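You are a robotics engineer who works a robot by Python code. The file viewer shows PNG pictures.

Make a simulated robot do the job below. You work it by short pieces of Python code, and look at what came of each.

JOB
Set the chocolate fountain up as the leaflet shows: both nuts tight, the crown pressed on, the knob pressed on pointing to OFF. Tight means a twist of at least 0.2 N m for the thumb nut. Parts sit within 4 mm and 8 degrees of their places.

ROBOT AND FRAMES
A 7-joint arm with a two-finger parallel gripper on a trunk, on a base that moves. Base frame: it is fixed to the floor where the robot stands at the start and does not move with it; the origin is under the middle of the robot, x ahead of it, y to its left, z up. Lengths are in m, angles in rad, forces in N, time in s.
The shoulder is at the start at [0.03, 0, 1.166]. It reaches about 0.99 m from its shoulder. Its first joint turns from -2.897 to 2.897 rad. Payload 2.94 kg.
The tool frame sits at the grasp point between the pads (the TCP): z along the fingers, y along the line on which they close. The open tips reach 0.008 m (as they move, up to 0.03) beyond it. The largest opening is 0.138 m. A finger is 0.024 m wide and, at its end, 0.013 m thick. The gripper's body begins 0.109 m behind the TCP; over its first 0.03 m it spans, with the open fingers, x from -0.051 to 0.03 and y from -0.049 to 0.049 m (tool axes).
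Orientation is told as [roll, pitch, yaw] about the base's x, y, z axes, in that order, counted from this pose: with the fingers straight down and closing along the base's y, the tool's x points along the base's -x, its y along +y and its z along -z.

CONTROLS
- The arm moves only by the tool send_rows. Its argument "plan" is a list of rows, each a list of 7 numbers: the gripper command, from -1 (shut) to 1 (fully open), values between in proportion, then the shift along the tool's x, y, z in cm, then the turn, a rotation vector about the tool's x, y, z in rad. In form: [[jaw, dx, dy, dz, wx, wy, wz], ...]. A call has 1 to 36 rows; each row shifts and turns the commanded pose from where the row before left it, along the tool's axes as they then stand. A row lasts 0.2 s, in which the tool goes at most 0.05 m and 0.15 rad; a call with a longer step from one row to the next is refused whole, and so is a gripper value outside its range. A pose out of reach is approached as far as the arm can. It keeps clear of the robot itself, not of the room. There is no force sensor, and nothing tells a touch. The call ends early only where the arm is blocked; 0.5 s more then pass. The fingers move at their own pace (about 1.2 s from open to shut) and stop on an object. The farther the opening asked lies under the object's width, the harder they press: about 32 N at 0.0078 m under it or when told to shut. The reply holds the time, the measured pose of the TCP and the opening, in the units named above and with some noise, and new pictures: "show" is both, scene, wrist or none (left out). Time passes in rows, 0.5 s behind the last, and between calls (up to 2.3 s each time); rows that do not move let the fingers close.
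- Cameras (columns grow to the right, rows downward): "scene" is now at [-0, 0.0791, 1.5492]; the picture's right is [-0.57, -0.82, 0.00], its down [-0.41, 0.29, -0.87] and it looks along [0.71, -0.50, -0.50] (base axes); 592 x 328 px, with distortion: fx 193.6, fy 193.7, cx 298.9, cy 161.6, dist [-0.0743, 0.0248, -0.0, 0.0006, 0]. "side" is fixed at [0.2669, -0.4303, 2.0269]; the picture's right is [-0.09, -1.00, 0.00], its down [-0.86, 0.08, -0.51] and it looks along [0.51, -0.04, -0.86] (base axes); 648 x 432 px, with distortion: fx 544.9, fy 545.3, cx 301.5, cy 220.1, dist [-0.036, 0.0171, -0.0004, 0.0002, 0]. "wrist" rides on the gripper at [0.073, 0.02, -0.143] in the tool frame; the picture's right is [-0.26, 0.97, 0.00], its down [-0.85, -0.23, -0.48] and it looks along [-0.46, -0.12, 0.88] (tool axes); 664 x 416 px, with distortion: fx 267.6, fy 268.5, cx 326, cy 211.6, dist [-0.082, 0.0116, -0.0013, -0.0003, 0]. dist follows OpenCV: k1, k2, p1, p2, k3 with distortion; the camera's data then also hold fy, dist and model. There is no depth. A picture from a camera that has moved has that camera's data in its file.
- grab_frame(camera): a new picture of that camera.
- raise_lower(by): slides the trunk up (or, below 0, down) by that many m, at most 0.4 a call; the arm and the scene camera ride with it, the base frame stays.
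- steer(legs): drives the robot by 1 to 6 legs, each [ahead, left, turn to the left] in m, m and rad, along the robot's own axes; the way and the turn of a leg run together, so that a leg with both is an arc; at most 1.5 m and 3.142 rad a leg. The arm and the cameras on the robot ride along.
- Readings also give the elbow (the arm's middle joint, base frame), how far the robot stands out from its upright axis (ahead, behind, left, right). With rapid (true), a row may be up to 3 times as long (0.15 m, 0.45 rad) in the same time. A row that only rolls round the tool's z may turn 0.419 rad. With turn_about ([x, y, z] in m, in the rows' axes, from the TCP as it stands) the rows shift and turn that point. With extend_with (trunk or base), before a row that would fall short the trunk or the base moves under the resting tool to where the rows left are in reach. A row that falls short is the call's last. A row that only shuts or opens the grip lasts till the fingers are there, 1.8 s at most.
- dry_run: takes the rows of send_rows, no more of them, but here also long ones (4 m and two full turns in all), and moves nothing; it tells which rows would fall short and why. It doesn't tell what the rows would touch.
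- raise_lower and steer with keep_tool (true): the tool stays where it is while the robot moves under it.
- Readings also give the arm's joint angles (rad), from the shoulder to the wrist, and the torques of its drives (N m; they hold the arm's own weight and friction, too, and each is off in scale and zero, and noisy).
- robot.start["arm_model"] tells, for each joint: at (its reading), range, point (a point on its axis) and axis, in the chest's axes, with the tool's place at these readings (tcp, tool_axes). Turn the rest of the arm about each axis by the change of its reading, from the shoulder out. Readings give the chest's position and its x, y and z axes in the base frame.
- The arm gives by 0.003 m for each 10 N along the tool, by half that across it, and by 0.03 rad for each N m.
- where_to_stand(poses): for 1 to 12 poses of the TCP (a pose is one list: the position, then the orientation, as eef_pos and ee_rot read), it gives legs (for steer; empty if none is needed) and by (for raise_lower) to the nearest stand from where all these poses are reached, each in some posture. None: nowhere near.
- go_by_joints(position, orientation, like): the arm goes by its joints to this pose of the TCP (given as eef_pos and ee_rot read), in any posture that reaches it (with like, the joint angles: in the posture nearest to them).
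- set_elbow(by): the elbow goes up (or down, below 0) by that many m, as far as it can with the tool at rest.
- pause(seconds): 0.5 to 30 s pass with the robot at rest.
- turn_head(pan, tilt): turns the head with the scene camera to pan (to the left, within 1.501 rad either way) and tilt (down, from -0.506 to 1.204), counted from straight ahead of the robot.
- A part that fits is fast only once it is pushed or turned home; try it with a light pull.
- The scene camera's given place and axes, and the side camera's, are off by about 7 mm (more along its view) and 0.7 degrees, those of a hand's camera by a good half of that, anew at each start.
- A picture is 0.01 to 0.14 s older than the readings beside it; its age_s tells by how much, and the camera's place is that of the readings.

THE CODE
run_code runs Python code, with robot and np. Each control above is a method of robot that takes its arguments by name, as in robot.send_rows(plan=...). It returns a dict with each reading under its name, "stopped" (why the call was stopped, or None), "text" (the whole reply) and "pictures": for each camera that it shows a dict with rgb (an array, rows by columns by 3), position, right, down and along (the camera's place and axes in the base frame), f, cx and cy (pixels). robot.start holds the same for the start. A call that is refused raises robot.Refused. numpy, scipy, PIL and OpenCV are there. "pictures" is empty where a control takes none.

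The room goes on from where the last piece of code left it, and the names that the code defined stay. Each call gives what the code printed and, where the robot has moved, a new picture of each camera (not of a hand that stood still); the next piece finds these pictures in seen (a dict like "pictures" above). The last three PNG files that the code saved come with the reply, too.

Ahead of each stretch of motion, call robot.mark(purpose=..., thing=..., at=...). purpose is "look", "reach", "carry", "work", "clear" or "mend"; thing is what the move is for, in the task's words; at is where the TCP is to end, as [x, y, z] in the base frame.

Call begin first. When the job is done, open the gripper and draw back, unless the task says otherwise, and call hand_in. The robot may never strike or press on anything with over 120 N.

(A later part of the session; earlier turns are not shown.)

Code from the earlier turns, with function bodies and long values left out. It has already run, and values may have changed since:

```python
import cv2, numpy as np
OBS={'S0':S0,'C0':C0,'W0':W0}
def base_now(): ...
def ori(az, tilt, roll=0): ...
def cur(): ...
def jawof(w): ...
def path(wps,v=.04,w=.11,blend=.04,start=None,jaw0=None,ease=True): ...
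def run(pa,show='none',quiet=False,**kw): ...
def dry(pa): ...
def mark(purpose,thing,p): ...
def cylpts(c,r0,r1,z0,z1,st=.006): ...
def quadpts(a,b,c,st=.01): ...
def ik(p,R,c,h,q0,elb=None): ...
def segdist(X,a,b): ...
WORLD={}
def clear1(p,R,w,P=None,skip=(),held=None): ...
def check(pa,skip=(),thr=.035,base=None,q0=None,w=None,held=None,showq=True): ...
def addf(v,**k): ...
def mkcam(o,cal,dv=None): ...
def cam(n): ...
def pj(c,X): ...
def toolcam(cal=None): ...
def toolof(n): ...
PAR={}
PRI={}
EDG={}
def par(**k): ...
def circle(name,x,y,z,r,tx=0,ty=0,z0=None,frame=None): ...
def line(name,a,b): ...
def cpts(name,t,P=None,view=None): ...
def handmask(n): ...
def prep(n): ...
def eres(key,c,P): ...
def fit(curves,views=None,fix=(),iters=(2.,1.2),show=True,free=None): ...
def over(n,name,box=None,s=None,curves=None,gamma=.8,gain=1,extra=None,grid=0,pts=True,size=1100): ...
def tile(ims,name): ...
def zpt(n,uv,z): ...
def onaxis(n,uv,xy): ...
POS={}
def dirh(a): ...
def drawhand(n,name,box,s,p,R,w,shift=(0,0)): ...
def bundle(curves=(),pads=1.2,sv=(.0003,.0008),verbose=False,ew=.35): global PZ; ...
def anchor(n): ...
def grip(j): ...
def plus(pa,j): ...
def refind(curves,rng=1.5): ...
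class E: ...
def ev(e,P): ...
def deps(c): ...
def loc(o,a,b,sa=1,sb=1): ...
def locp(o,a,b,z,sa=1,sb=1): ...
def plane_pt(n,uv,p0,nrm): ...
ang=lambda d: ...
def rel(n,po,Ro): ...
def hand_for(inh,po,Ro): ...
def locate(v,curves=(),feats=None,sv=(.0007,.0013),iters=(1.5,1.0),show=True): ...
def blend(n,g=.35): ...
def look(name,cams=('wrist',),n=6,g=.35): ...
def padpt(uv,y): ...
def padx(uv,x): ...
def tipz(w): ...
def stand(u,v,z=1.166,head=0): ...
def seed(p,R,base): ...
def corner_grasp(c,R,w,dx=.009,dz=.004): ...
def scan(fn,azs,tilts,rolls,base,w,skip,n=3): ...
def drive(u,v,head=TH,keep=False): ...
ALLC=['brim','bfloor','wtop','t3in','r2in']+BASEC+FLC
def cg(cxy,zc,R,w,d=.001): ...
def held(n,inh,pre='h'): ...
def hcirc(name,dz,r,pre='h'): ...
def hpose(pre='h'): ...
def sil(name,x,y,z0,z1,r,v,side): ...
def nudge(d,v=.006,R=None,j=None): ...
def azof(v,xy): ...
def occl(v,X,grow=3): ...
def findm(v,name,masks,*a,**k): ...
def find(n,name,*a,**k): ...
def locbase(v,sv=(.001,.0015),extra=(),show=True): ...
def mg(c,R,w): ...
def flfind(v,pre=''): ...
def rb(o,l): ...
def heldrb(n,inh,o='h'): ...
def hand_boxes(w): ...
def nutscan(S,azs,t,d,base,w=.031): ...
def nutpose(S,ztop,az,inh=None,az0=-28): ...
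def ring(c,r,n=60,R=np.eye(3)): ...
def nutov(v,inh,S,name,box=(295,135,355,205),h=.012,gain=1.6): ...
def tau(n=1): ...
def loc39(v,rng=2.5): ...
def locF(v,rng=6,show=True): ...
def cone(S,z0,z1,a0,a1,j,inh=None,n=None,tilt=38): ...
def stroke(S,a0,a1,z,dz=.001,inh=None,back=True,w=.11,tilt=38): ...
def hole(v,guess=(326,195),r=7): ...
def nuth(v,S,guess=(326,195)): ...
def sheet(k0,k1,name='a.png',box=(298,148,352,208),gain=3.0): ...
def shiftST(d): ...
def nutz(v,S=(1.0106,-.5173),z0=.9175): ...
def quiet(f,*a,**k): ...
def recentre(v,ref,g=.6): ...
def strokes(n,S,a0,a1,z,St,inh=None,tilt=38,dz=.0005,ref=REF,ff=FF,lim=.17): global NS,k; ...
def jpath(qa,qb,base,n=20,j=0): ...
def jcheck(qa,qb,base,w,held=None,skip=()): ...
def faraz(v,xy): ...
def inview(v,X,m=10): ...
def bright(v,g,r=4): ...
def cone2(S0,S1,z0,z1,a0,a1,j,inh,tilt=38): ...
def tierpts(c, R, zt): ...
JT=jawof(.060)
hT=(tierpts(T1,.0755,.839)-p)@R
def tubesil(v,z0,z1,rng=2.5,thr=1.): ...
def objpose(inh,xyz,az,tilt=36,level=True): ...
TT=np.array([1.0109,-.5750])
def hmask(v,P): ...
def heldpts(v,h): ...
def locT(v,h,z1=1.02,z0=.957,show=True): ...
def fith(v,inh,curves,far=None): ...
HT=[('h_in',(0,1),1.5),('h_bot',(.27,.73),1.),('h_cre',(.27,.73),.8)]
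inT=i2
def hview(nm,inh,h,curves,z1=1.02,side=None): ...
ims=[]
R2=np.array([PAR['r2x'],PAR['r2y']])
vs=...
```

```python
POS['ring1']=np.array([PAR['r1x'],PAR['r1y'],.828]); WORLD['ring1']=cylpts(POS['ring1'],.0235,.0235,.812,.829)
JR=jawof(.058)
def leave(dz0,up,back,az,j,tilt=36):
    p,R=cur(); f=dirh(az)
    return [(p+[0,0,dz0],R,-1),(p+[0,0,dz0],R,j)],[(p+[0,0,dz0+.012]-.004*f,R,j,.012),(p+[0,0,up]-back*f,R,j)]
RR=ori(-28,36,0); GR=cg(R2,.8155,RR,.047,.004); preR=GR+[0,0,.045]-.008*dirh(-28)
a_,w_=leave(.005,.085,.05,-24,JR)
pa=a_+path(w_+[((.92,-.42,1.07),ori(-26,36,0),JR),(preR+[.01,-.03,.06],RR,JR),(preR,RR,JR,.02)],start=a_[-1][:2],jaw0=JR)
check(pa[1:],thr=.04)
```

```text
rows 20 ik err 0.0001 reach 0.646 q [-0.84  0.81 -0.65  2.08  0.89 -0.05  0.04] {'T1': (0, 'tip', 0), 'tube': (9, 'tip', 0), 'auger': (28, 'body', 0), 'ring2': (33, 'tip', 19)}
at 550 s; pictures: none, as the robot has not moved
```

```python
mark('clear','large tier',w_[-1][0]); 
n0=len(a_)+6; run(pa); look('139',('wrist','side'),g=0)
v='W139'
find(v,'wtop',3.0,pol=-1,thr=8); find(v,'t3in',2.5,pol=1,thr=4); find(v,'r2in',2.5,pol=1,thr=3); a=faraz(v,R2); find(v,'s2top',3,arc=(a-.2,a+.2),pol=1,thr=5); find(v,'s2bot',3,arc=(a+.3,a+.7),pol=1,thr=5)
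locate(v,ALLC+['s2top','s2bot'],sv=(.0015,.002)); p,R=toolof(v); print((p-cur()[0])*1e3)
over(v,'a.png',box=(120,60,420,280),curves=['wtop','t3in','r2in','s2top','s2bot','crrim']);
```

```text
t 554.8 stopped None tcp(T) [ 0.8137 -0.1892  0.8921] err mm [ 2.7 -1.3  0.5] rad [-0.001 -0.005  0.001] w 0.0585 
  q [-0.831, 0.801, -0.639, 2.084, 0.883, -0.065, 0.038] tau [0.96, -15.54, -4.03, -4.24, -0.01, -1.14, -0.08] chest [ 0.2432 -0.232   1.1648] elbow [ 0.4789 -0.0415  1.398 ]
W139 tool [ 0.8134 -0.1906  0.8934] tool-cmd [ 2.4 -2.8  1.8] [-1.2 -4.5  1.1]
W139 dv [-1.8  1.6  2.  -1.5  2.1  1.5] wtop:47,0.19 t3in:24,0.48 r2in:24,0.78 s2top:37,0.11 s2bot:45,0.05
[ 0.5752 -1.1058  3.7303]
at 555 s; pictures: scene, wrist, side, a.png
```

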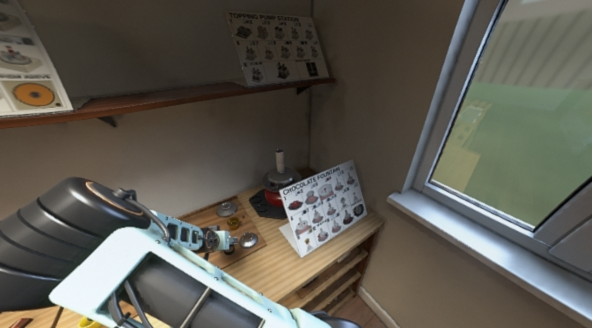

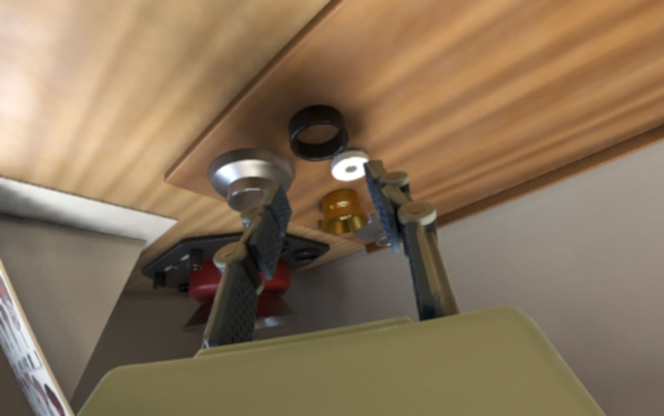

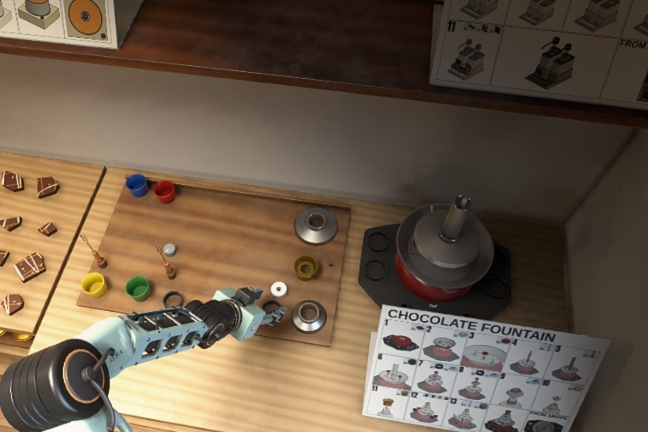

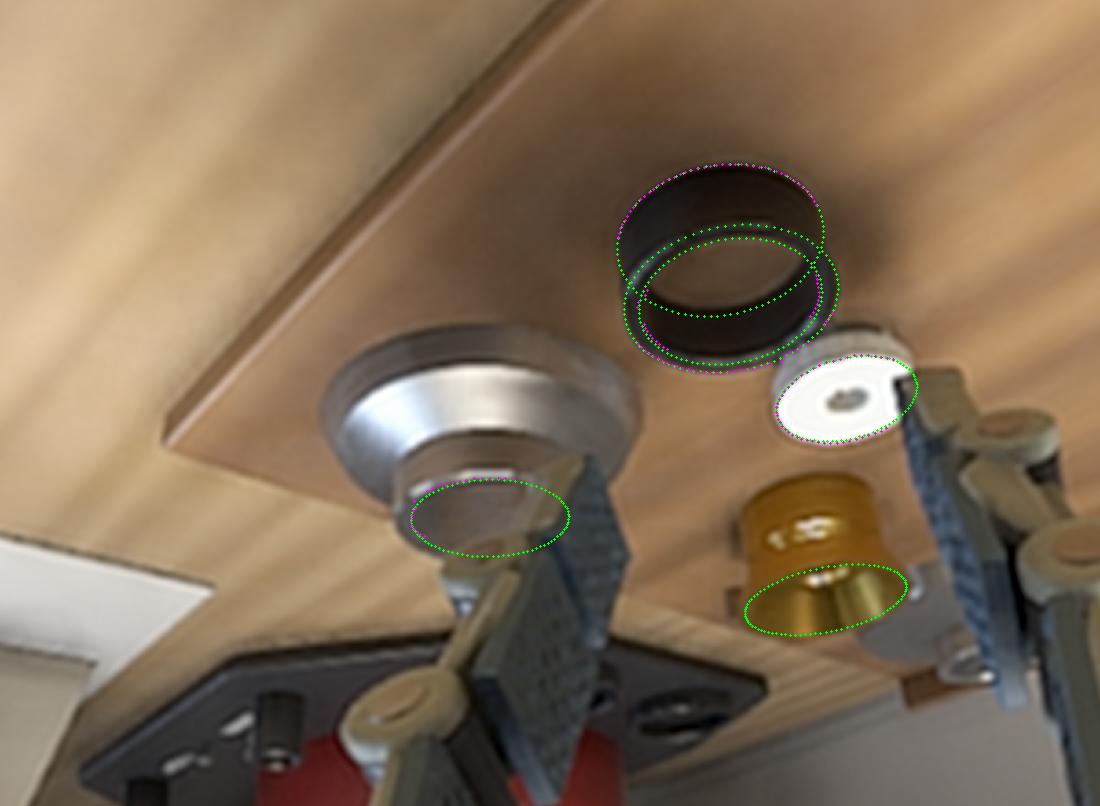

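```python
shiftST([.0013,-.0013,.0013])
pa=path([(GR+[0,0,.015]-.002*dirh(-28),RR,JR,.02),(GR,RR,JR,.008)],jaw0=JR); check(pa,thr=.02,skip=('ring2',))
mark('reach','black ring',GR); run(pa); look('140',g=0)
def locR(v):
    find(v,'wtop',3.0,pol=-1,thr=8); find(v,'t3in',2.5,pol=1,thr=4); a=faraz(v,R2); find(v,'s2top',3,arc=(a-.2,a+.2),pol=1,thr=5); find(v,'s2bot',3,arc=(a+.3,a+.7),pol=1,thr=5)
    for k_ in ['sockL','sockR']: find(v,k_,2,pol=1,thr=.6)
    locate(v,ALLC+['s2top','s2bot'],sv=(.0012,.002)); p,R=toolof(v); print((p-cur()[0])*1e3)
    w=OBS[v]['width']; cs=np.array([p+R@[.012,s*w/2,tipz(w)] for s in(1,-1)]); print('corner mid',cs.mean(0)); return cs
cs=locR('W140'); print(R2)
over('W140','a.png',box=(220,110,420,260),curves=['wtop','t3in','s2top','s2bot'],extra=[cs],gain=1.2);
```

```text
rows 6 ik err 0.0001 reach 0.431 q [-0.7   0.88 -0.48  2.04  0.85 -0.17  0.07] {'tray': (5, 'tip', 5), 't3': (7, 'tip', 5), 'table': (16, 'tip', 5), 'white': (18, 'tip', 5)}
t 556.3 stopped None tcp(T) [ 0.8178 -0.1927  0.8463] err mm [-0.3 -1.1 -0.3] rad [-0.001 -0.005  0.001] w 0.0585 
  q [-0.677, 0.874, -0.459, 2.042, 0.867, -0.19, 0.037] tau [0.77, -16.71, -3.11, -3.43, -0.09, -1.1, -0.04] chest [ 0.2431 -0.2321  1.1649] elbow [ 0.5158 -0.0595  1.3696]
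W140 tool [ 0.8166 -0.1923  0.846 ] tool-cmd [-1.4 -0.6 -0.6] [-1.6 -4.3  0.7]
W140 dv [-0.   0.6  0.5  0.9  1.1  1.1] wtop:45,0.23 t3in:0,0.00 sockL:8,0.29 sockR:6,0.12 s2top:43,0.31 s2bot:49,0.04
[-1.3979  0.2033 -0.2944]
corner mid [ 0.8233 -0.1949  0.8157]
[ 0.8284 -0.1971]
at 556 s; pictures: scene, wrist, side, a.png
```

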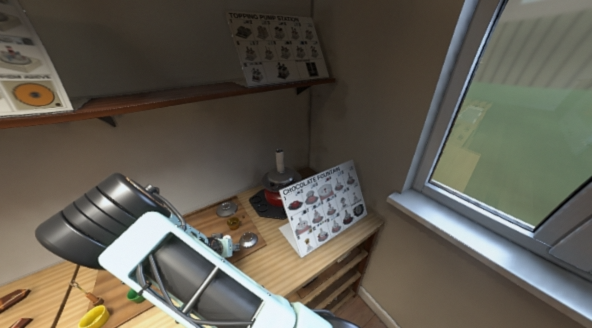

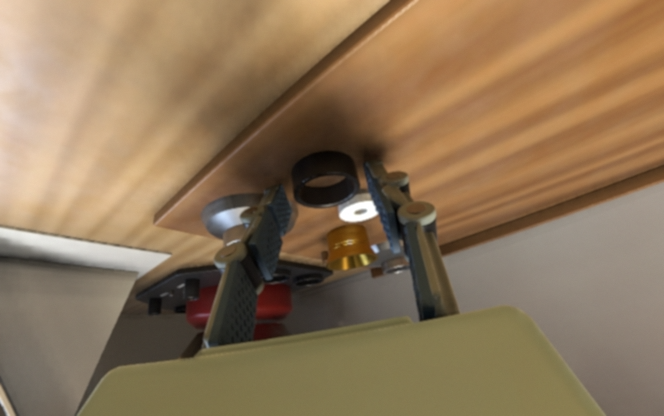

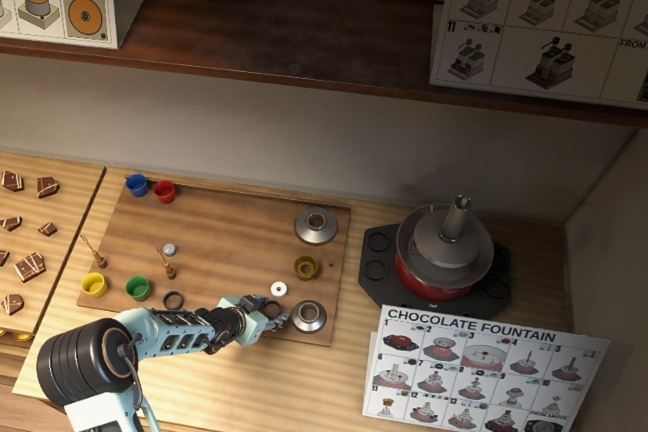

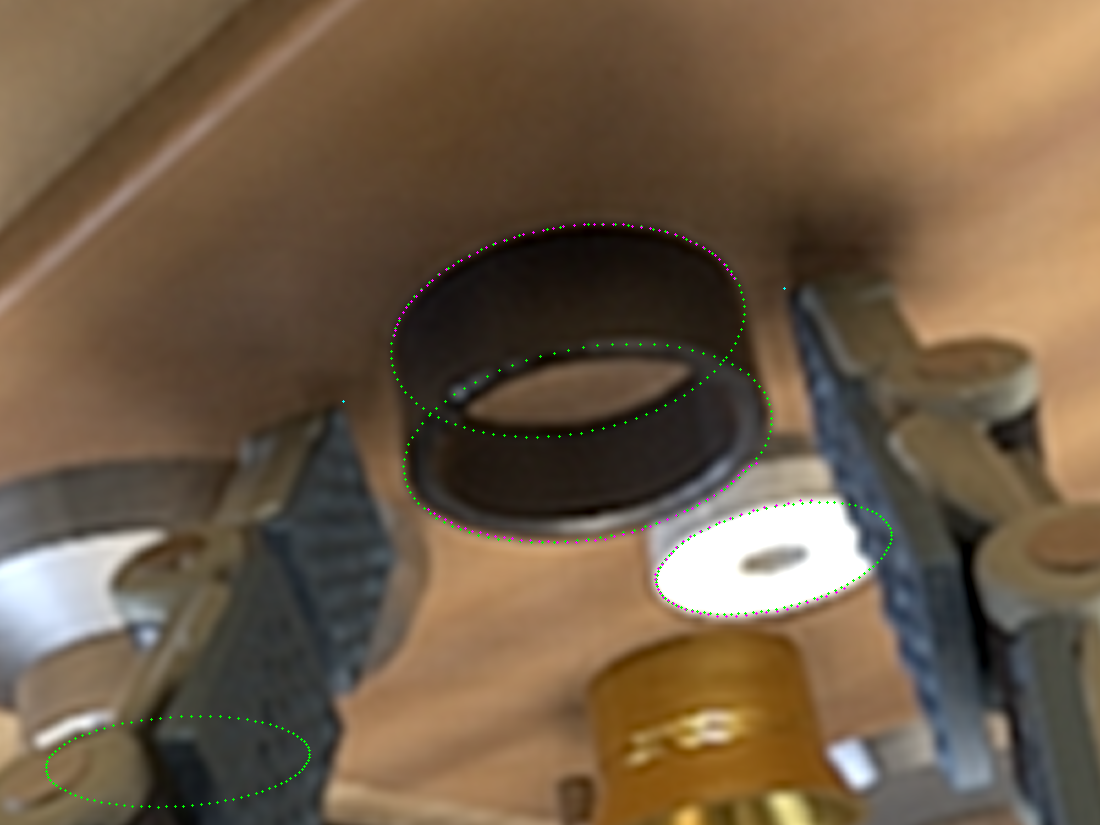

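```python
run(grip(-1)); look('141',g=0); cs=locR('W141')
inR=rel('W141',np.array([PAR['s2x'],PAR['s2y'],PAR['s2z']]),np.eye(3)); print(inR[0]*1e3)
p,R=toolof('W141'); hR=(cylpts(R2,.0235,.0235,.812,.829)-p)@R; WORLD.pop('ring2',None)
pH,RH=objpose(inR,np.r_[TT,1.109+.017+.008],-25)
pH=pH-[.0012,0,.001]
p,R=cur()
pa=path([(p+[0,0,.03],R,-1,.015),(p+[.02,-.02,.14],R,-1),((.95,-.42,1.15),ori(-26,36,0),-1),(pH+[-.008,.025,.008],RH,-1),(pH,RH,-1,.012)],v=.04)
check(pa,w=.047,held=hR,thr=.04); print(dry(pa))
mark('carry','black ring',pH); run(pa); look('142',('wrist','side'),g=0)
hcirc('g_top',0,PAR['s2r']); hcirc('g_bot',PAR['s2b']-PAR['s2z'],PAR['s2r']); HG=[('g_top',(-.2,.2),.8),('g_bot',(.3,.7),.8)]
held('W142',inR); cs=tubesil('W142',1.0,1.085)
over('W142','a.png',box=(170,0,450,230),curves=['g_top','g_bot','Brim','ttop','a2top']+cs,gain=1.6,pts=False);
```

```text
t 557.4 stopped None tcp(T) [ 0.8177 -0.1927  0.8464] err mm [-0.3 -1.1 -0.2] rad [-0.001 -0.005  0.002] w 0.0455 
  q [-0.675, 0.873, -0.457, 2.042, 0.866, -0.19, 0.037] tau [0.51, -16.12, -3.47, -3.61, 0.02, -1.03, -0.1] chest [ 0.2431 -0.2321  1.1649] elbow [ 0.5158 -0.0595  1.3696]
W141 tool [ 0.8164 -0.1924  0.8462] tool-cmd [-1.6 -0.8 -0.4] [-1.  -4.3  0.6]
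W141 dv [0.4 1.7 0.1 0.3 0.3 0.1] wtop:35,0.36 t3in:0,0.00 sockL:11,0.22 sockR:6,0.37 s2top:37,0.24 s2bot:46,0.09
[-1.2209  0.9514 -0.4175]
corner mid [ 0.8238 -0.1943  0.8151]
[-0.4183 -0.0451 21.5264]
rows 20 ik err 0.0001 reach 0.671 q [ 0.09  0.95 -0.86  0.89  0.88  0.93 -0.36] {'tray': (6, 'held', 0), 'white': (10, 'held', 0), 'auger': (11, 'held', 17), 't3': (12, 'tip', 0), 'table': (17, 'held', 0), 'tube': (18, 'held', 19)}
every row is in reach
t 561.9 stopped None tcp(T) [ 0.9985 -0.568   1.1496] err mm [ 0.6  1.5 -0.5] rad [-0.004 -0.002 -0.006] w 0.0455 
  q [0.089, 0.929, -0.822, 0.909, 0.833, 0.901, -0.351] tau [0.06, -22.21, -4.51, -7.45, 0.21, -1.04, -0.04] chest [ 0.2431 -0.2321  1.1644] elbow [ 0.5739 -0.2838  1.365 ]
W142 tool [ 0.9981 -0.5682  1.1501] tool-cmd [ 0.2  1.3 -0. ] [-5.9 -5.8 -1.6]
at 562 s; pictures: scene, wrist, side, a.png
```

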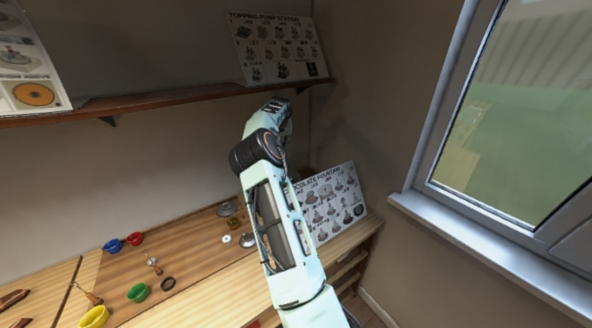

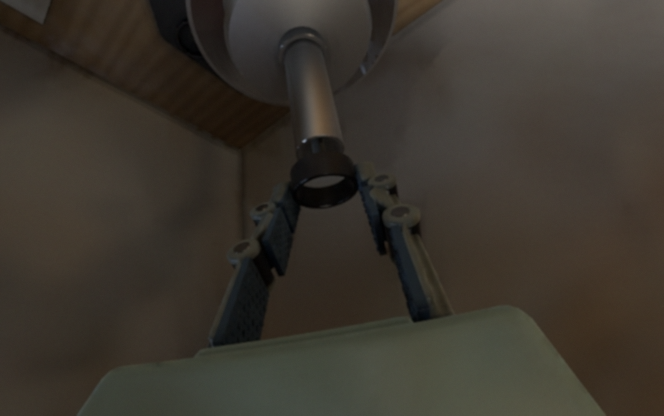

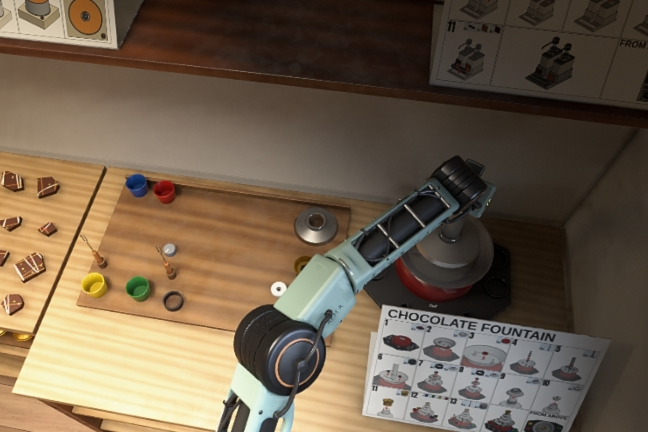

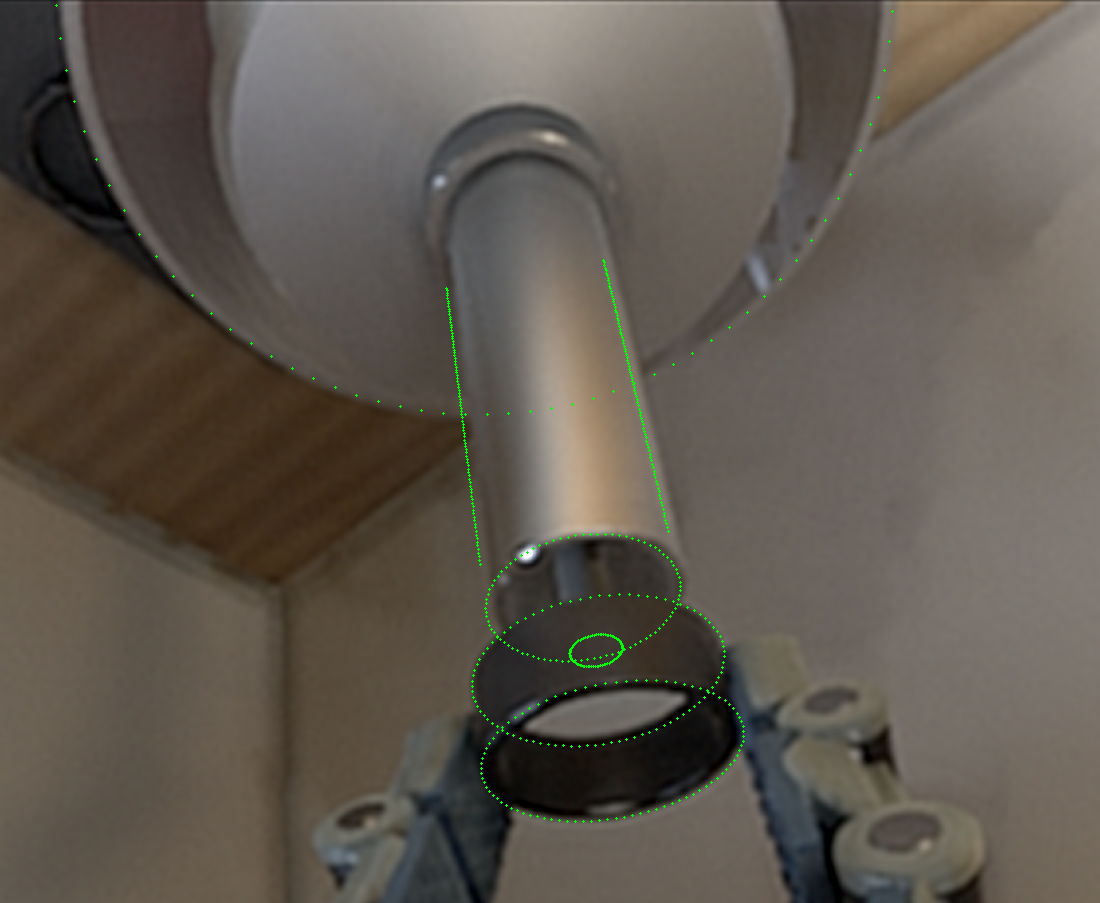

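```python
PAR.update(tx=1.0105,ty=-.5752,tdx=.0005,tdy=.0002,ttz=1.0955)
v='W142'; cs=locT(v,hR,z0=.99,z1=1.085)
par(tir=(.0172,.0003)); circle('ttin',E(lambda P:P['tx']+P['tdx'],'tx','tdx'),E(lambda P:P['ty']+P['tdy'],'ty','tdy'),'ttz','tir')
a=faraz(v,TT); find(v,'ttin',2.5,arc=(a+.25,a+.75),pol=1,thr=1.5,step=1.)
PRI['ttz']=(1.096,.004); fit(['ttin'],views=[v],free=['ttz'])
i2=fith(v,inR,HG); print(i2[0]*1e3, 'tube top',PAR['tx']+PAR['tdx'],PAR['ty']+PAR['tdy'])
over(v,'a.png',box=(270,90,380,220),curves=['g_top','g_bot','ttop','ttin']+cs,gain=1.8);
```

```text
W142 dv [-1.  -1.2 -1.2  2.2  0.5 -1.8] Brim:53,0.35 seatRF:31,0.46 tsW1421:51,0.20 tsW142-1:51,0.12
ttz 1093.5(0.1)
    W142/ttin:51,0.55
hx 1010.0(0.5)  hy -576.2(0.3)  hz 1130.3(0.4)  htx -8.1(7.8)  hty -13.6(9.0)
    W142/g_top:47,0.16 W142/g_bot:51,0.04
[-0.8368 -0.4518 23.5232] tube top 1.011 -0.5750000000000001
at 562 s; pictures: a.png
```

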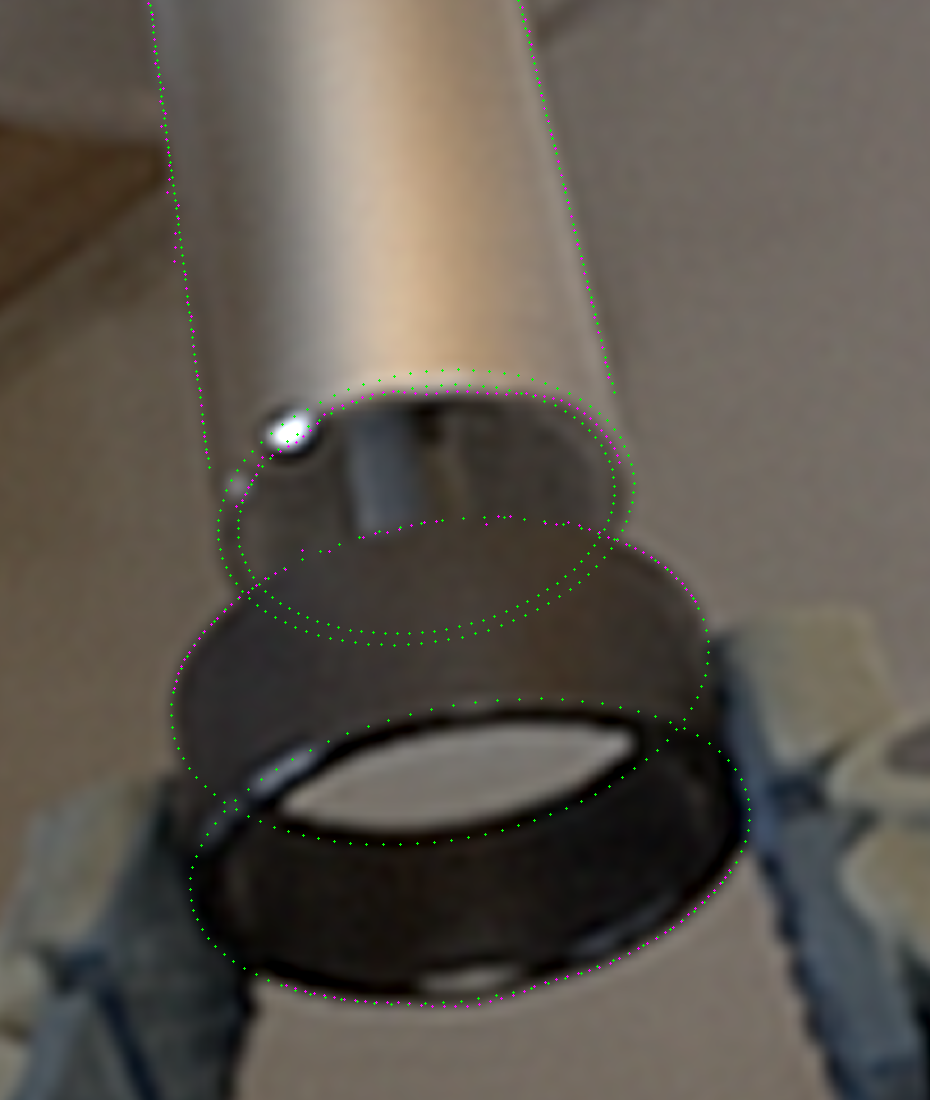

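```python
inR=((inR[0]+i2[0])/2,inR[1]); PAR['ttz']=1.094
run(nudge([.0013,.0009,-.0165],v=.006)); look('143',g=0); v='W143'; cs=locT(v,hR,z0=.99,z1=1.08)
c,tl=held(v,inR); print(c,tl)
over(v,'a.png',box=(270,90,380,220),curves=['g_top','g_bot','ttop','ttin']+cs,gain=1.8);
```

```text
t 563.3 stopped None tcp(T) [ 0.9985 -0.568   1.1329] err mm [-0.7  0.6 -0.7] rad [-0.004 -0.002 -0.006] w 0.0455 
  q [0.086, 0.937, -0.808, 0.937, 0.84, 0.864, -0.365] tau [0.71, -22.05, -3.93, -7.57, 0.35, -1.05, -0.09] chest [ 0.2433 -0.2321  1.1644] elbow [ 0.578  -0.285   1.3588]
W143 tool [ 0.9977 -0.568   1.1334] tool-cmd [-1.5  0.5 -0.2] [-5.4 -2.3 -3.9]
W143 dv [ 0.7 -1.1 -0.6  1.6 -1.1 -1.4] Brim:52,0.33 seatRF:31,0.42 tsW1431:52,0.24 tsW143-1:51,0.18
[ 1.0108 -0.5753  1.1151] [-0.0037 -0.0035  0.    ]
at 563 s; pictures: scene, wrist, side, a.png
```

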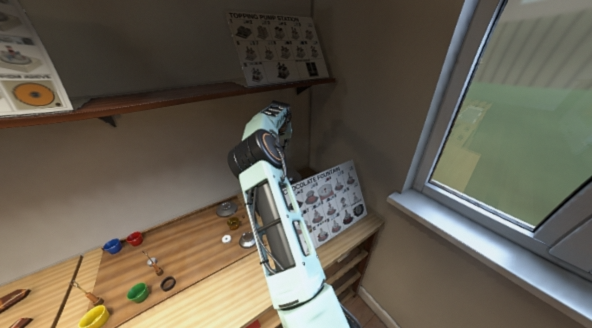

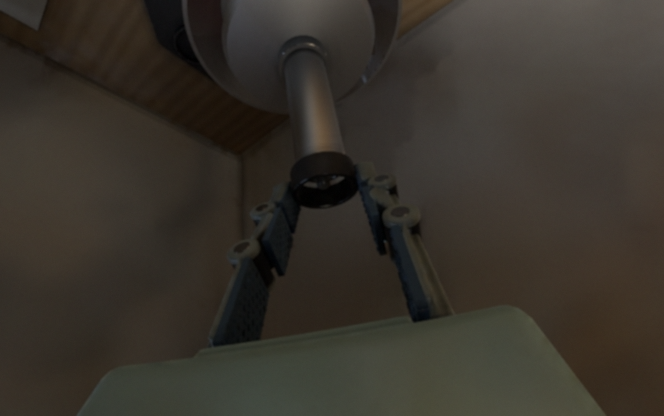

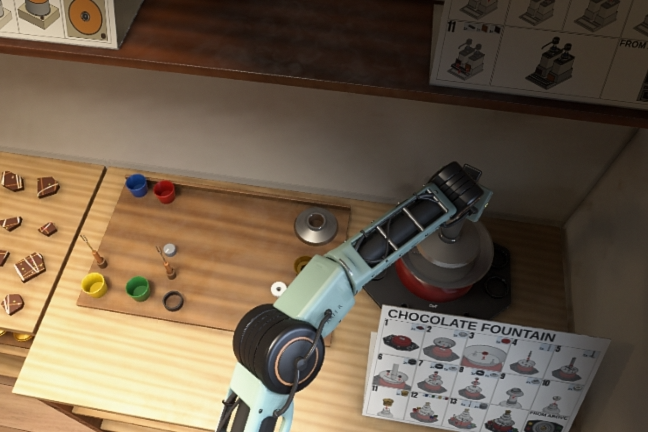

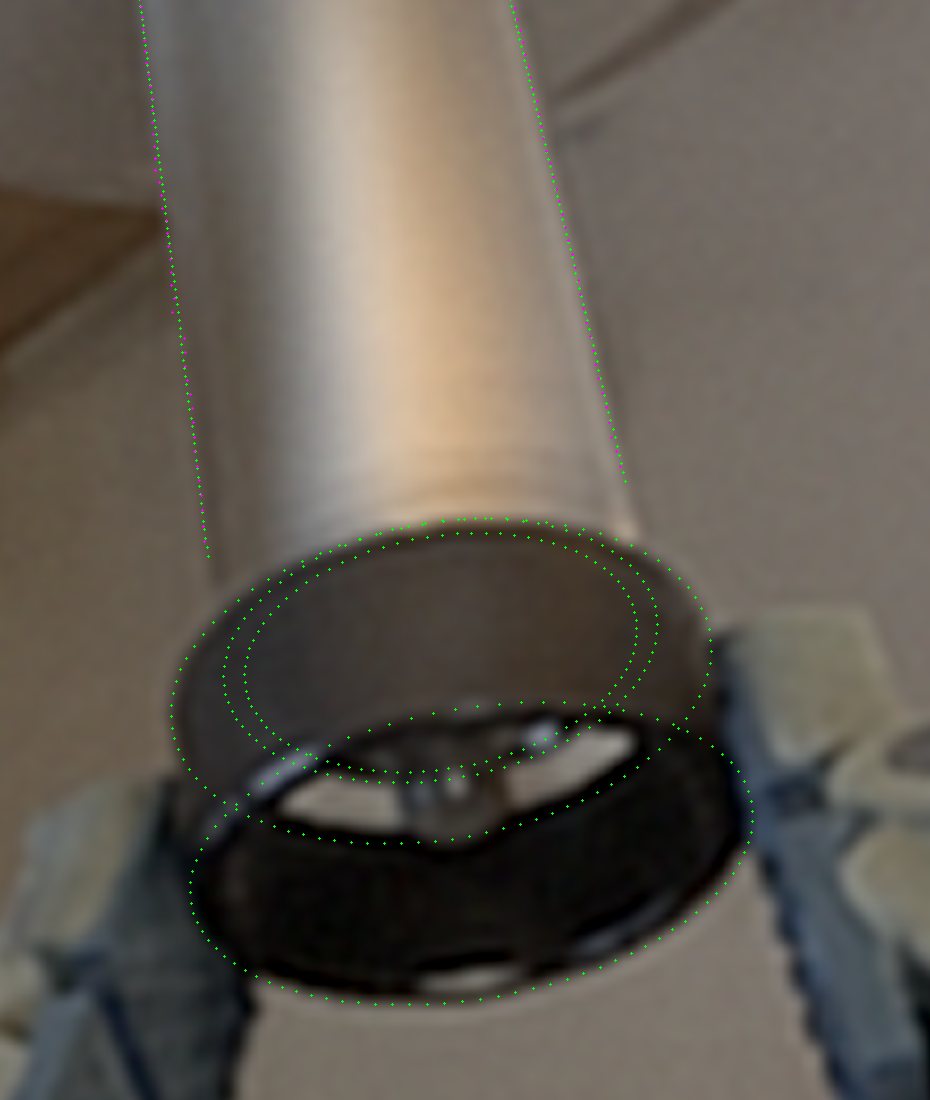

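```python
run(nudge([.0002,.0002,-.012],v=.004)); look('144',g=0); v='W144'; cs=locT(v,hR,z0=.99,z1=1.07)
c,tl=held(v,inR); print(c,tl)
over(v,'a.png',box=(270,110,380,230),curves=['g_top','g_bot','ttop']+cs,gain=1.8,size=800);
```

```text
t 564.4 stopped None tcp(T) [ 0.9997 -0.5683  1.1224] err mm [0.3 0.1 0.8] rad [-0.005 -0.003 -0.003] w 0.0455 
  q [0.073, 0.949, -0.824, 0.96, 0.871, 0.845, -0.386] tau [0.21, -21.75, -3.81, -6.99, 0.25, -0.49, -0.08] chest [ 0.2434 -0.2322  1.1643] elbow [ 0.5754 -0.2825  1.3554]
W144 tool [ 0.9986 -0.5688  1.1228] tool-cmd [-0.8 -0.4  1.2] [-6.6 -5.  -4.3]
W144 dv [ 0.5 -0.3 -1.   3.2 -0.2 -1.5] Brim:51,0.24 seatRF:25,0.52 tsW1441:47,0.22 tsW144-1:46,0.17
[ 1.0115 -0.5752  1.1039] [-0.0034 -0.0052  0.    ]
at 564 s; pictures: scene, wrist, side, a.png
```

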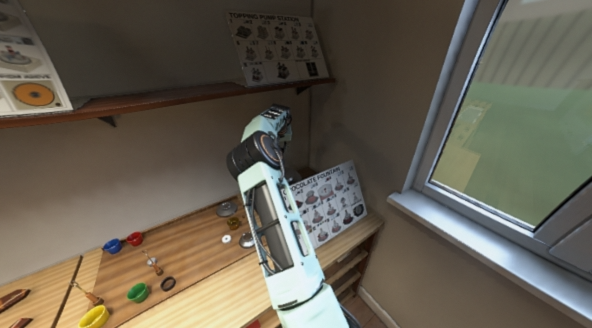

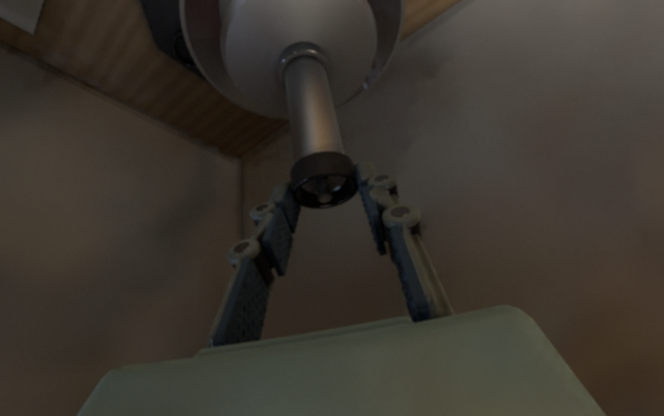

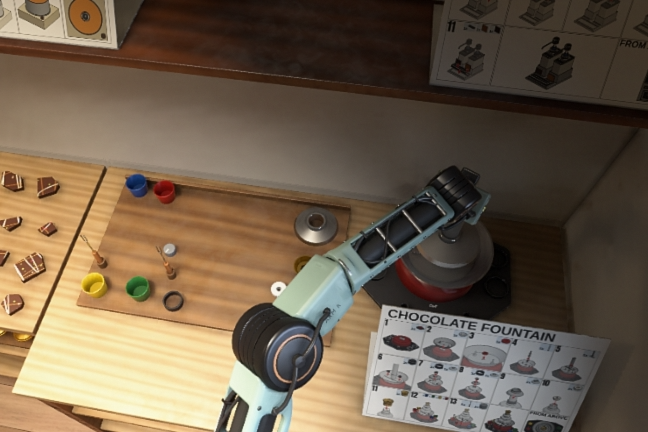

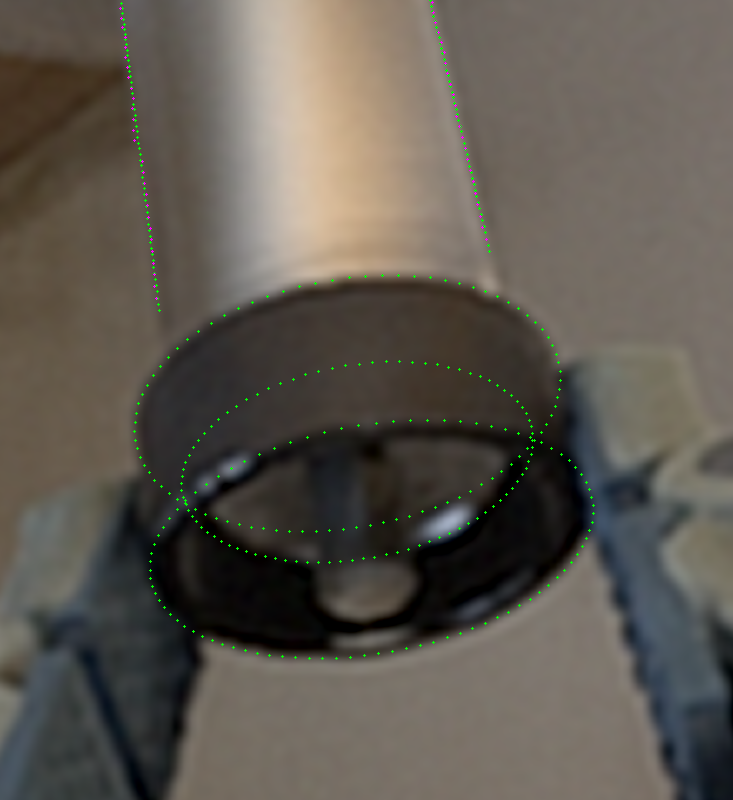

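```python
p,R=cur(); run(path([(p+[-.0004,0,-.100],R,-1,.016),(p+[-.0004,0,-.1125],R,-1,.004)])); look('145',g=0); v='W145'; cs=locT(v,hR,z0=1.0,z1=0)
c,tl=held(v,inR); print(c,tl)
over(v,'b.png',box=(250,110,400,230),curves=['g_top','g_bot'],gain=1.8,size=800);
def tiermodel(n,xy,r):
    par(**{n+'x':(xy[0],.003),n+'y':(xy[1],.003),n+'R':(r,.004),n+'CR':(r-.005,.004),n+'z0':(.811,.0007)})
    circle(n+'_in',n+'x',n+'y',[n+'z0',.0291],.0195); circle(n+'_bot',n+'x',n+'y',n+'z0',n+'R'); circle(n+'_cre',n+'x',n+'y',[n+'z0',.0094],n+'CR')
    return [n+'_in',n+'_bot',n+'_cre']
def tierfind(n,v,rng=2.5):
    a=faraz(v,(PAR[n+'x'],PAR[n+'y'])); find(v,n+'_in',rng*.7,pol=0,thr=3,step=1.); find(v,n+'_bot',rng,arc=(a+.28,a+.72),pol=0,thr=2.5); find(v,n+'_cre',rng,arc=(a+.33,a+.67),pol=0,thr=2)
    for k_ in [k_ for k_ in EDG if k_[0]==v and len(EDG[k_]['d'])<6]: del EDG[k_]
T2C=tiermodel('m',(1.0764,-.2666),.059)
vs=['W90','W129','W5','W13','W17','W21','W39','S0']
for v in vs: tierfind('m',v,3.5 if v[0]=='W' else 2)
fit(T2C,iters=(2.5,2,1.2))
tile([cv2.resize(over(v,None,curves=T2C,size=450,gain=1.1),(450,400)) for v in ['W90','W129','W13','W39']],'a.png')
```

```text
t 567.0 stopped None tcp(T) [ 1.0003 -0.5676  1.0142] err mm [1.3 0.7 5.1] rad [-0.003 -0.     0.005] w 0.0455 
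  q [0.08, 1.042, -0.726, 1.091, 0.983, 0.641, -0.536] tau [0.07, -17.89, -2.67, -4.57, 0.2, -0.09, -0.11] chest [ 0.2432 -0.2314  1.1664] elbow [ 0.593  -0.2832  1.3274]
W145 tool [ 0.9992 -0.5672  1.0136] tool-cmd [0.3 1.1 4.5] [-4.4 -2.7  6.4]
W145 dv [-0.4 -0.5  0.3  0.  -0.5 -1.2] Brim:54,0.09 seatLB:9,0.32 sockR:18,0.09
[ 1.0113 -0.574   0.9962] [-0.0044 -0.0032  0.    ]
mCR 53.3(0.1)  mR 58.0(0.1)  mx 1076.0(0.1)  my -266.1(0.0)  mz0 811.4(0.1)
    W90/m_in:68,0.66 W90/m_bot:69,0.63 W90/m_cre:44,0.40 W129/m_in:61,0.53 W129/m_bot:65,0.37 W129/m_cre:49,0.45 W5/m_in:58,0.25 W5/m_bot:52,0.25 W5/m_cre:36,0.10 W13/m_in:68,0.42 W13/m_bot:62,0.29 W13/m_cre:46,0.19 W17/m_in:64,0.37 W17/m_bot:59,0.21 W17/m_cre:44,0.25 W21/m_in:68,0.43 W21/m_bot:61,0.32 W21/m_cre:43,0.19 W39/m_in:102,0.28 W39/m_bot:53,0.28 W39/m_cre:52,0.33 S0/m_in:44,0.21 S0/m_bot:37,0.19 S0/m_cre:27,0.12
at 567 s; pictures: scene, wrist, side, b.png, a.png
```

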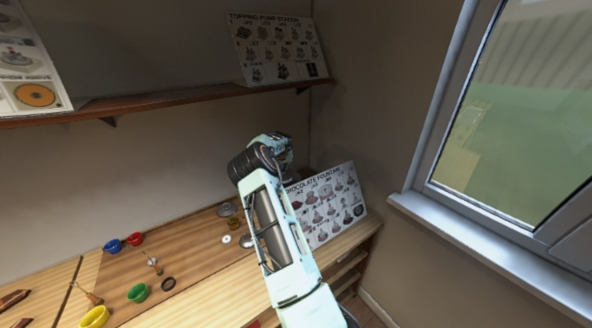

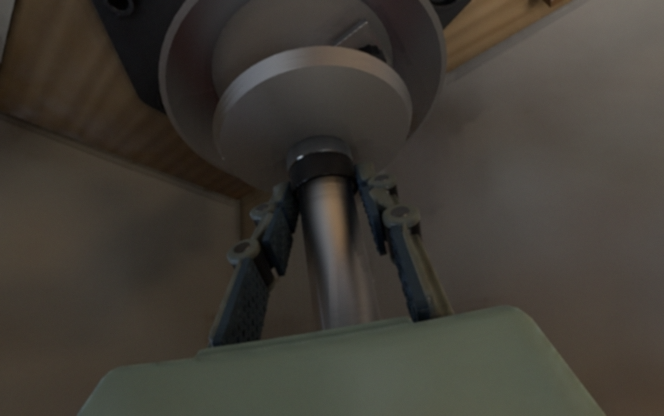

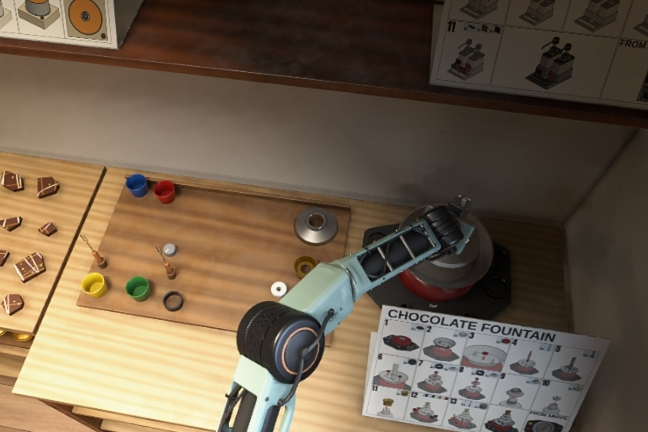

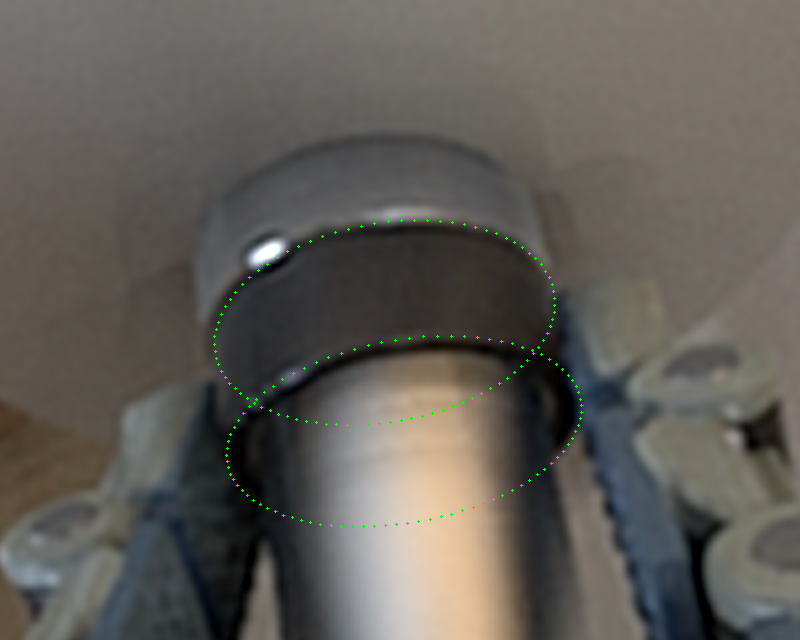

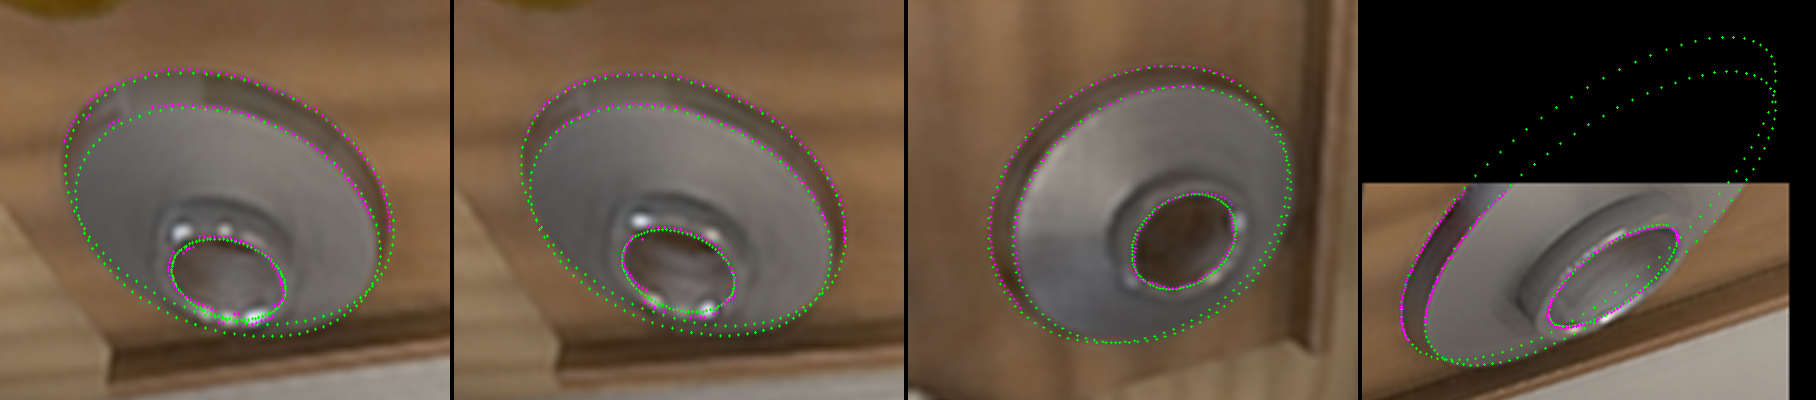

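```python
WORLD['R1']=cylpts(TT,.0235,.0235,.978,.9955)
T2=np.array([PAR['mx'],PAR['my']]); WORLD['t2']=tierpts(T2,.058,.8405)
RT2=ori(-12,36,0); GT2=cg(T2,.8305,RT2,.047,.001); preT=GT2+[0,0,.045]-.008*dirh(-12)
a_,w_=leave(.004,.07,.05,-25,JT)
pa1=a_+path(w_,start=a_[-1][:2],jaw0=JT); q=check(pa1[1:],thr=.04)
pa2=path([((.985,-.40,1.04),ori(-18,36,0),JT),(preT+[-.015,-.01,.04],RT2,JT),(preT,RT2,JT,.02)],start=pa1[-1][:2],jaw0=JT); q=check(pa2,thr=.04,q0=q)
check(path([(GT2,RT2,JT)],start=(preT,RT2),jaw0=JT),q0=q)
```

```text
rows 6 ik err 0.0000 reach 0.643 q [-0.02  0.83 -0.78  1.31  0.94  0.65 -0.57] {'R1': (6, 'tip', 0), 'T1': (9, 'tip', 0), 'tube': (9, 'tip', 0), 'auger': (38, 'body', 0)}
rows 13 ik err 0.0001 reach 0.631 q [-0.36  1.17 -0.68  1.16  0.98  0.43 -0.36] {'tube': (24, 'tip', 0), 't2': (36, 'tip', 12)}
rows 3 ik err 0.0002 reach 0.643 q [-0.32  1.27 -0.65  1.08  1.    0.4  -0.35] {'t2': (3, 'tip', 2), 'tray': (20, 'tip', 2), 'table': (31, 'tip', 2)}
at 567 s; pictures: none, as the robot has not moved
```

```python
mark('clear','black ring',pa1[-1][0]); run(pa1,quiet=True)
mark('reach','medium tier',preT); run(pa2); look('146',g=0)
def locM(v,n,cur_,rng=3.5,extra=()):
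    tierfind(n,v,rng); locate(v,cur_+list(extra),sv=(.0012,.0018),iters=(2,1.5,1)); p,R=toolof(v); print('tool-cmd',((p-cur()[0])*1e3).round(1))
    w=OBS[v]['width']; cs=np.array([p+R@[.012,s*w/2,tipz(w)] for s in(1,-1)]); print('corner mid',cs.mean(0),'part',PAR[n+'x'],PAR[n+'y'],PAR[n+'z0']+.0291); return cs
locM('W146','m',T2C)
over('W146','a.png',box=(200,30,440,200),curves=T2C,gain=1.2,size=900);
```

```text
t 572.2 stopped None tcp(T) [ 1.0608 -0.2617  0.9078] err mm [1.1 0.9 1.2] rad [ 0.003 -0.002 -0.002] w 0.0597 
  q [-0.36, 1.175, -0.684, 1.159, 0.984, 0.435, -0.358] tau [0.48, -22.33, -4.82, -6.38, 0.01, -0.93, -0.04] chest [ 0.2438 -0.2315  1.1667] elbow [ 0.6016 -0.1361  1.2818]
W146 tool [ 1.0608 -0.2611  0.9073] tool-cmd [1.2 1.4 0.7] [ 3.4  0.1 -0.7]
W146 dv [-1.2 -0.4  0.  -0.4 -0.4 -0.3] m_in:113,0.30 m_bot:112,0.11 m_cre:90,0.10
tool-cmd [-0.   0.9  0.8]
corner mid [ 1.0668 -0.2631  0.8769] part 1.076049253314261 -0.2660642974320686 0.8405421962617835
at 572 s; pictures: scene, wrist, side, a.png
```

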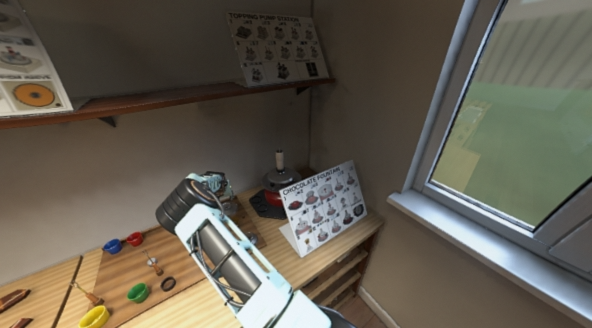

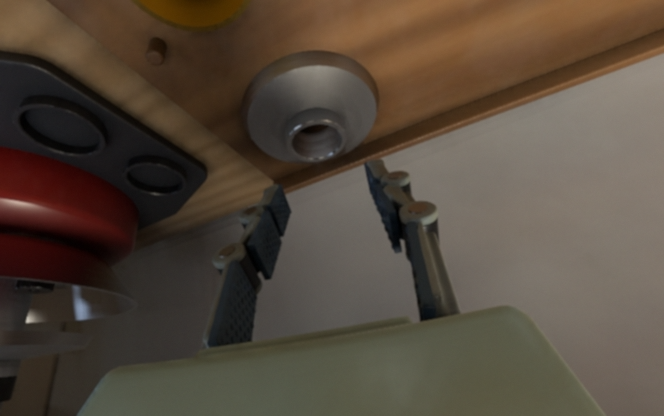

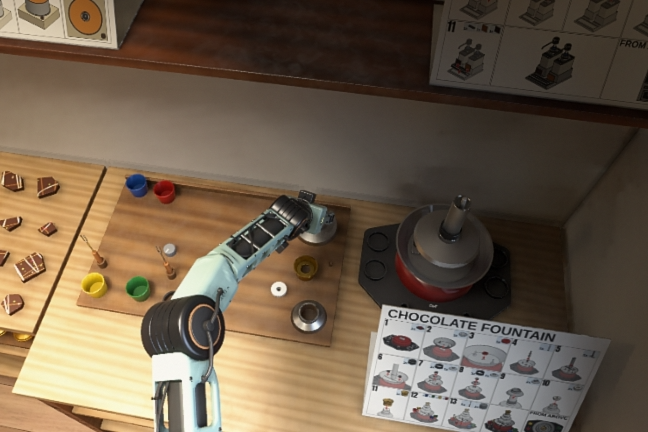

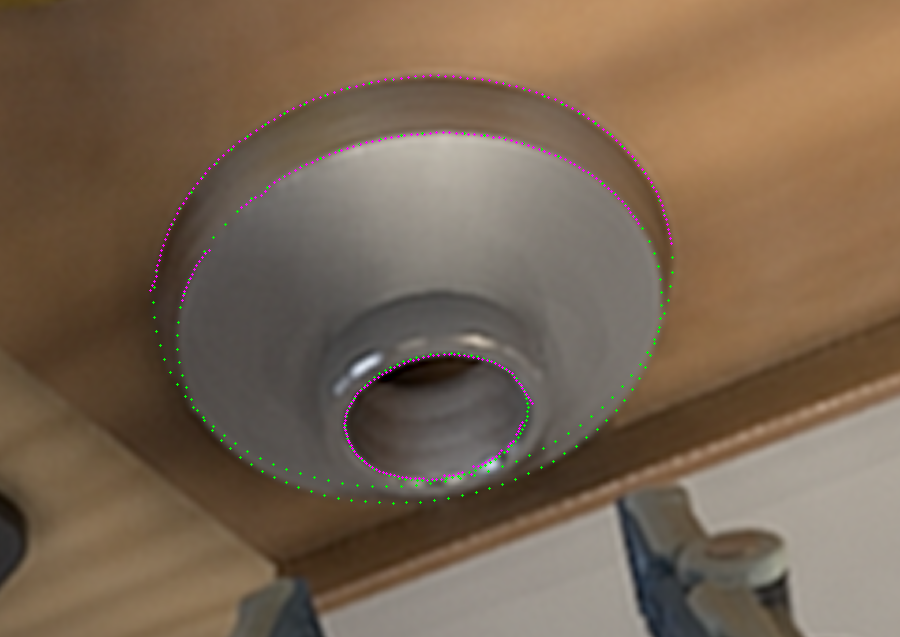

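```python
shiftST([.0003,.0005,.0004]); GT2=cg(T2,.8310,RT2,.047,.001)
pa=path([(GT2+[0,0,.015]-.002*dirh(-12),RT2,JT,.02),(GT2,RT2,JT,.007)],jaw0=JT)
mark('reach','medium tier',GT2); run(pa); look('147',g=0); cs=locM('W147','m',T2C)
over('W147','a.png',box=(220,70,430,230),curves=T2C,extra=[cs],gain=1.2,size=900);
```

```text
t 573.6 stopped None tcp(T) [ 1.0671 -0.2632  0.8615] err mm [-0.4  1.  -0.6] rad [ 0.003 -0.002 -0.002] w 0.0597 
  q [-0.319, 1.265, -0.642, 1.091, 0.995, 0.391, -0.356] tau [0.49, -23.4, -4.43, -6.18, 0.22, -1.06, -0.13] chest [ 0.2438 -0.2315  1.1667] elbow [ 0.6131 -0.1405  1.2504]
W147 tool [ 1.0672 -0.2633  0.8617] tool-cmd [-0.2  0.9 -0.4] [ 4.4 -0.4 -2.6]
W147 dv [-1.   0.   0.6 -0.5 -1.3 -0.1] m_in:97,0.26 m_bot:111,0.16 m_cre:110,0.26
tool-cmd [-1.1  0.9  0.4]
corner mid [ 1.0736 -0.2648  0.8319] part 1.076049253314261 -0.2660642974320686 0.8405421962617835
at 574 s; pictures: scene, wrist, side, a.png
```

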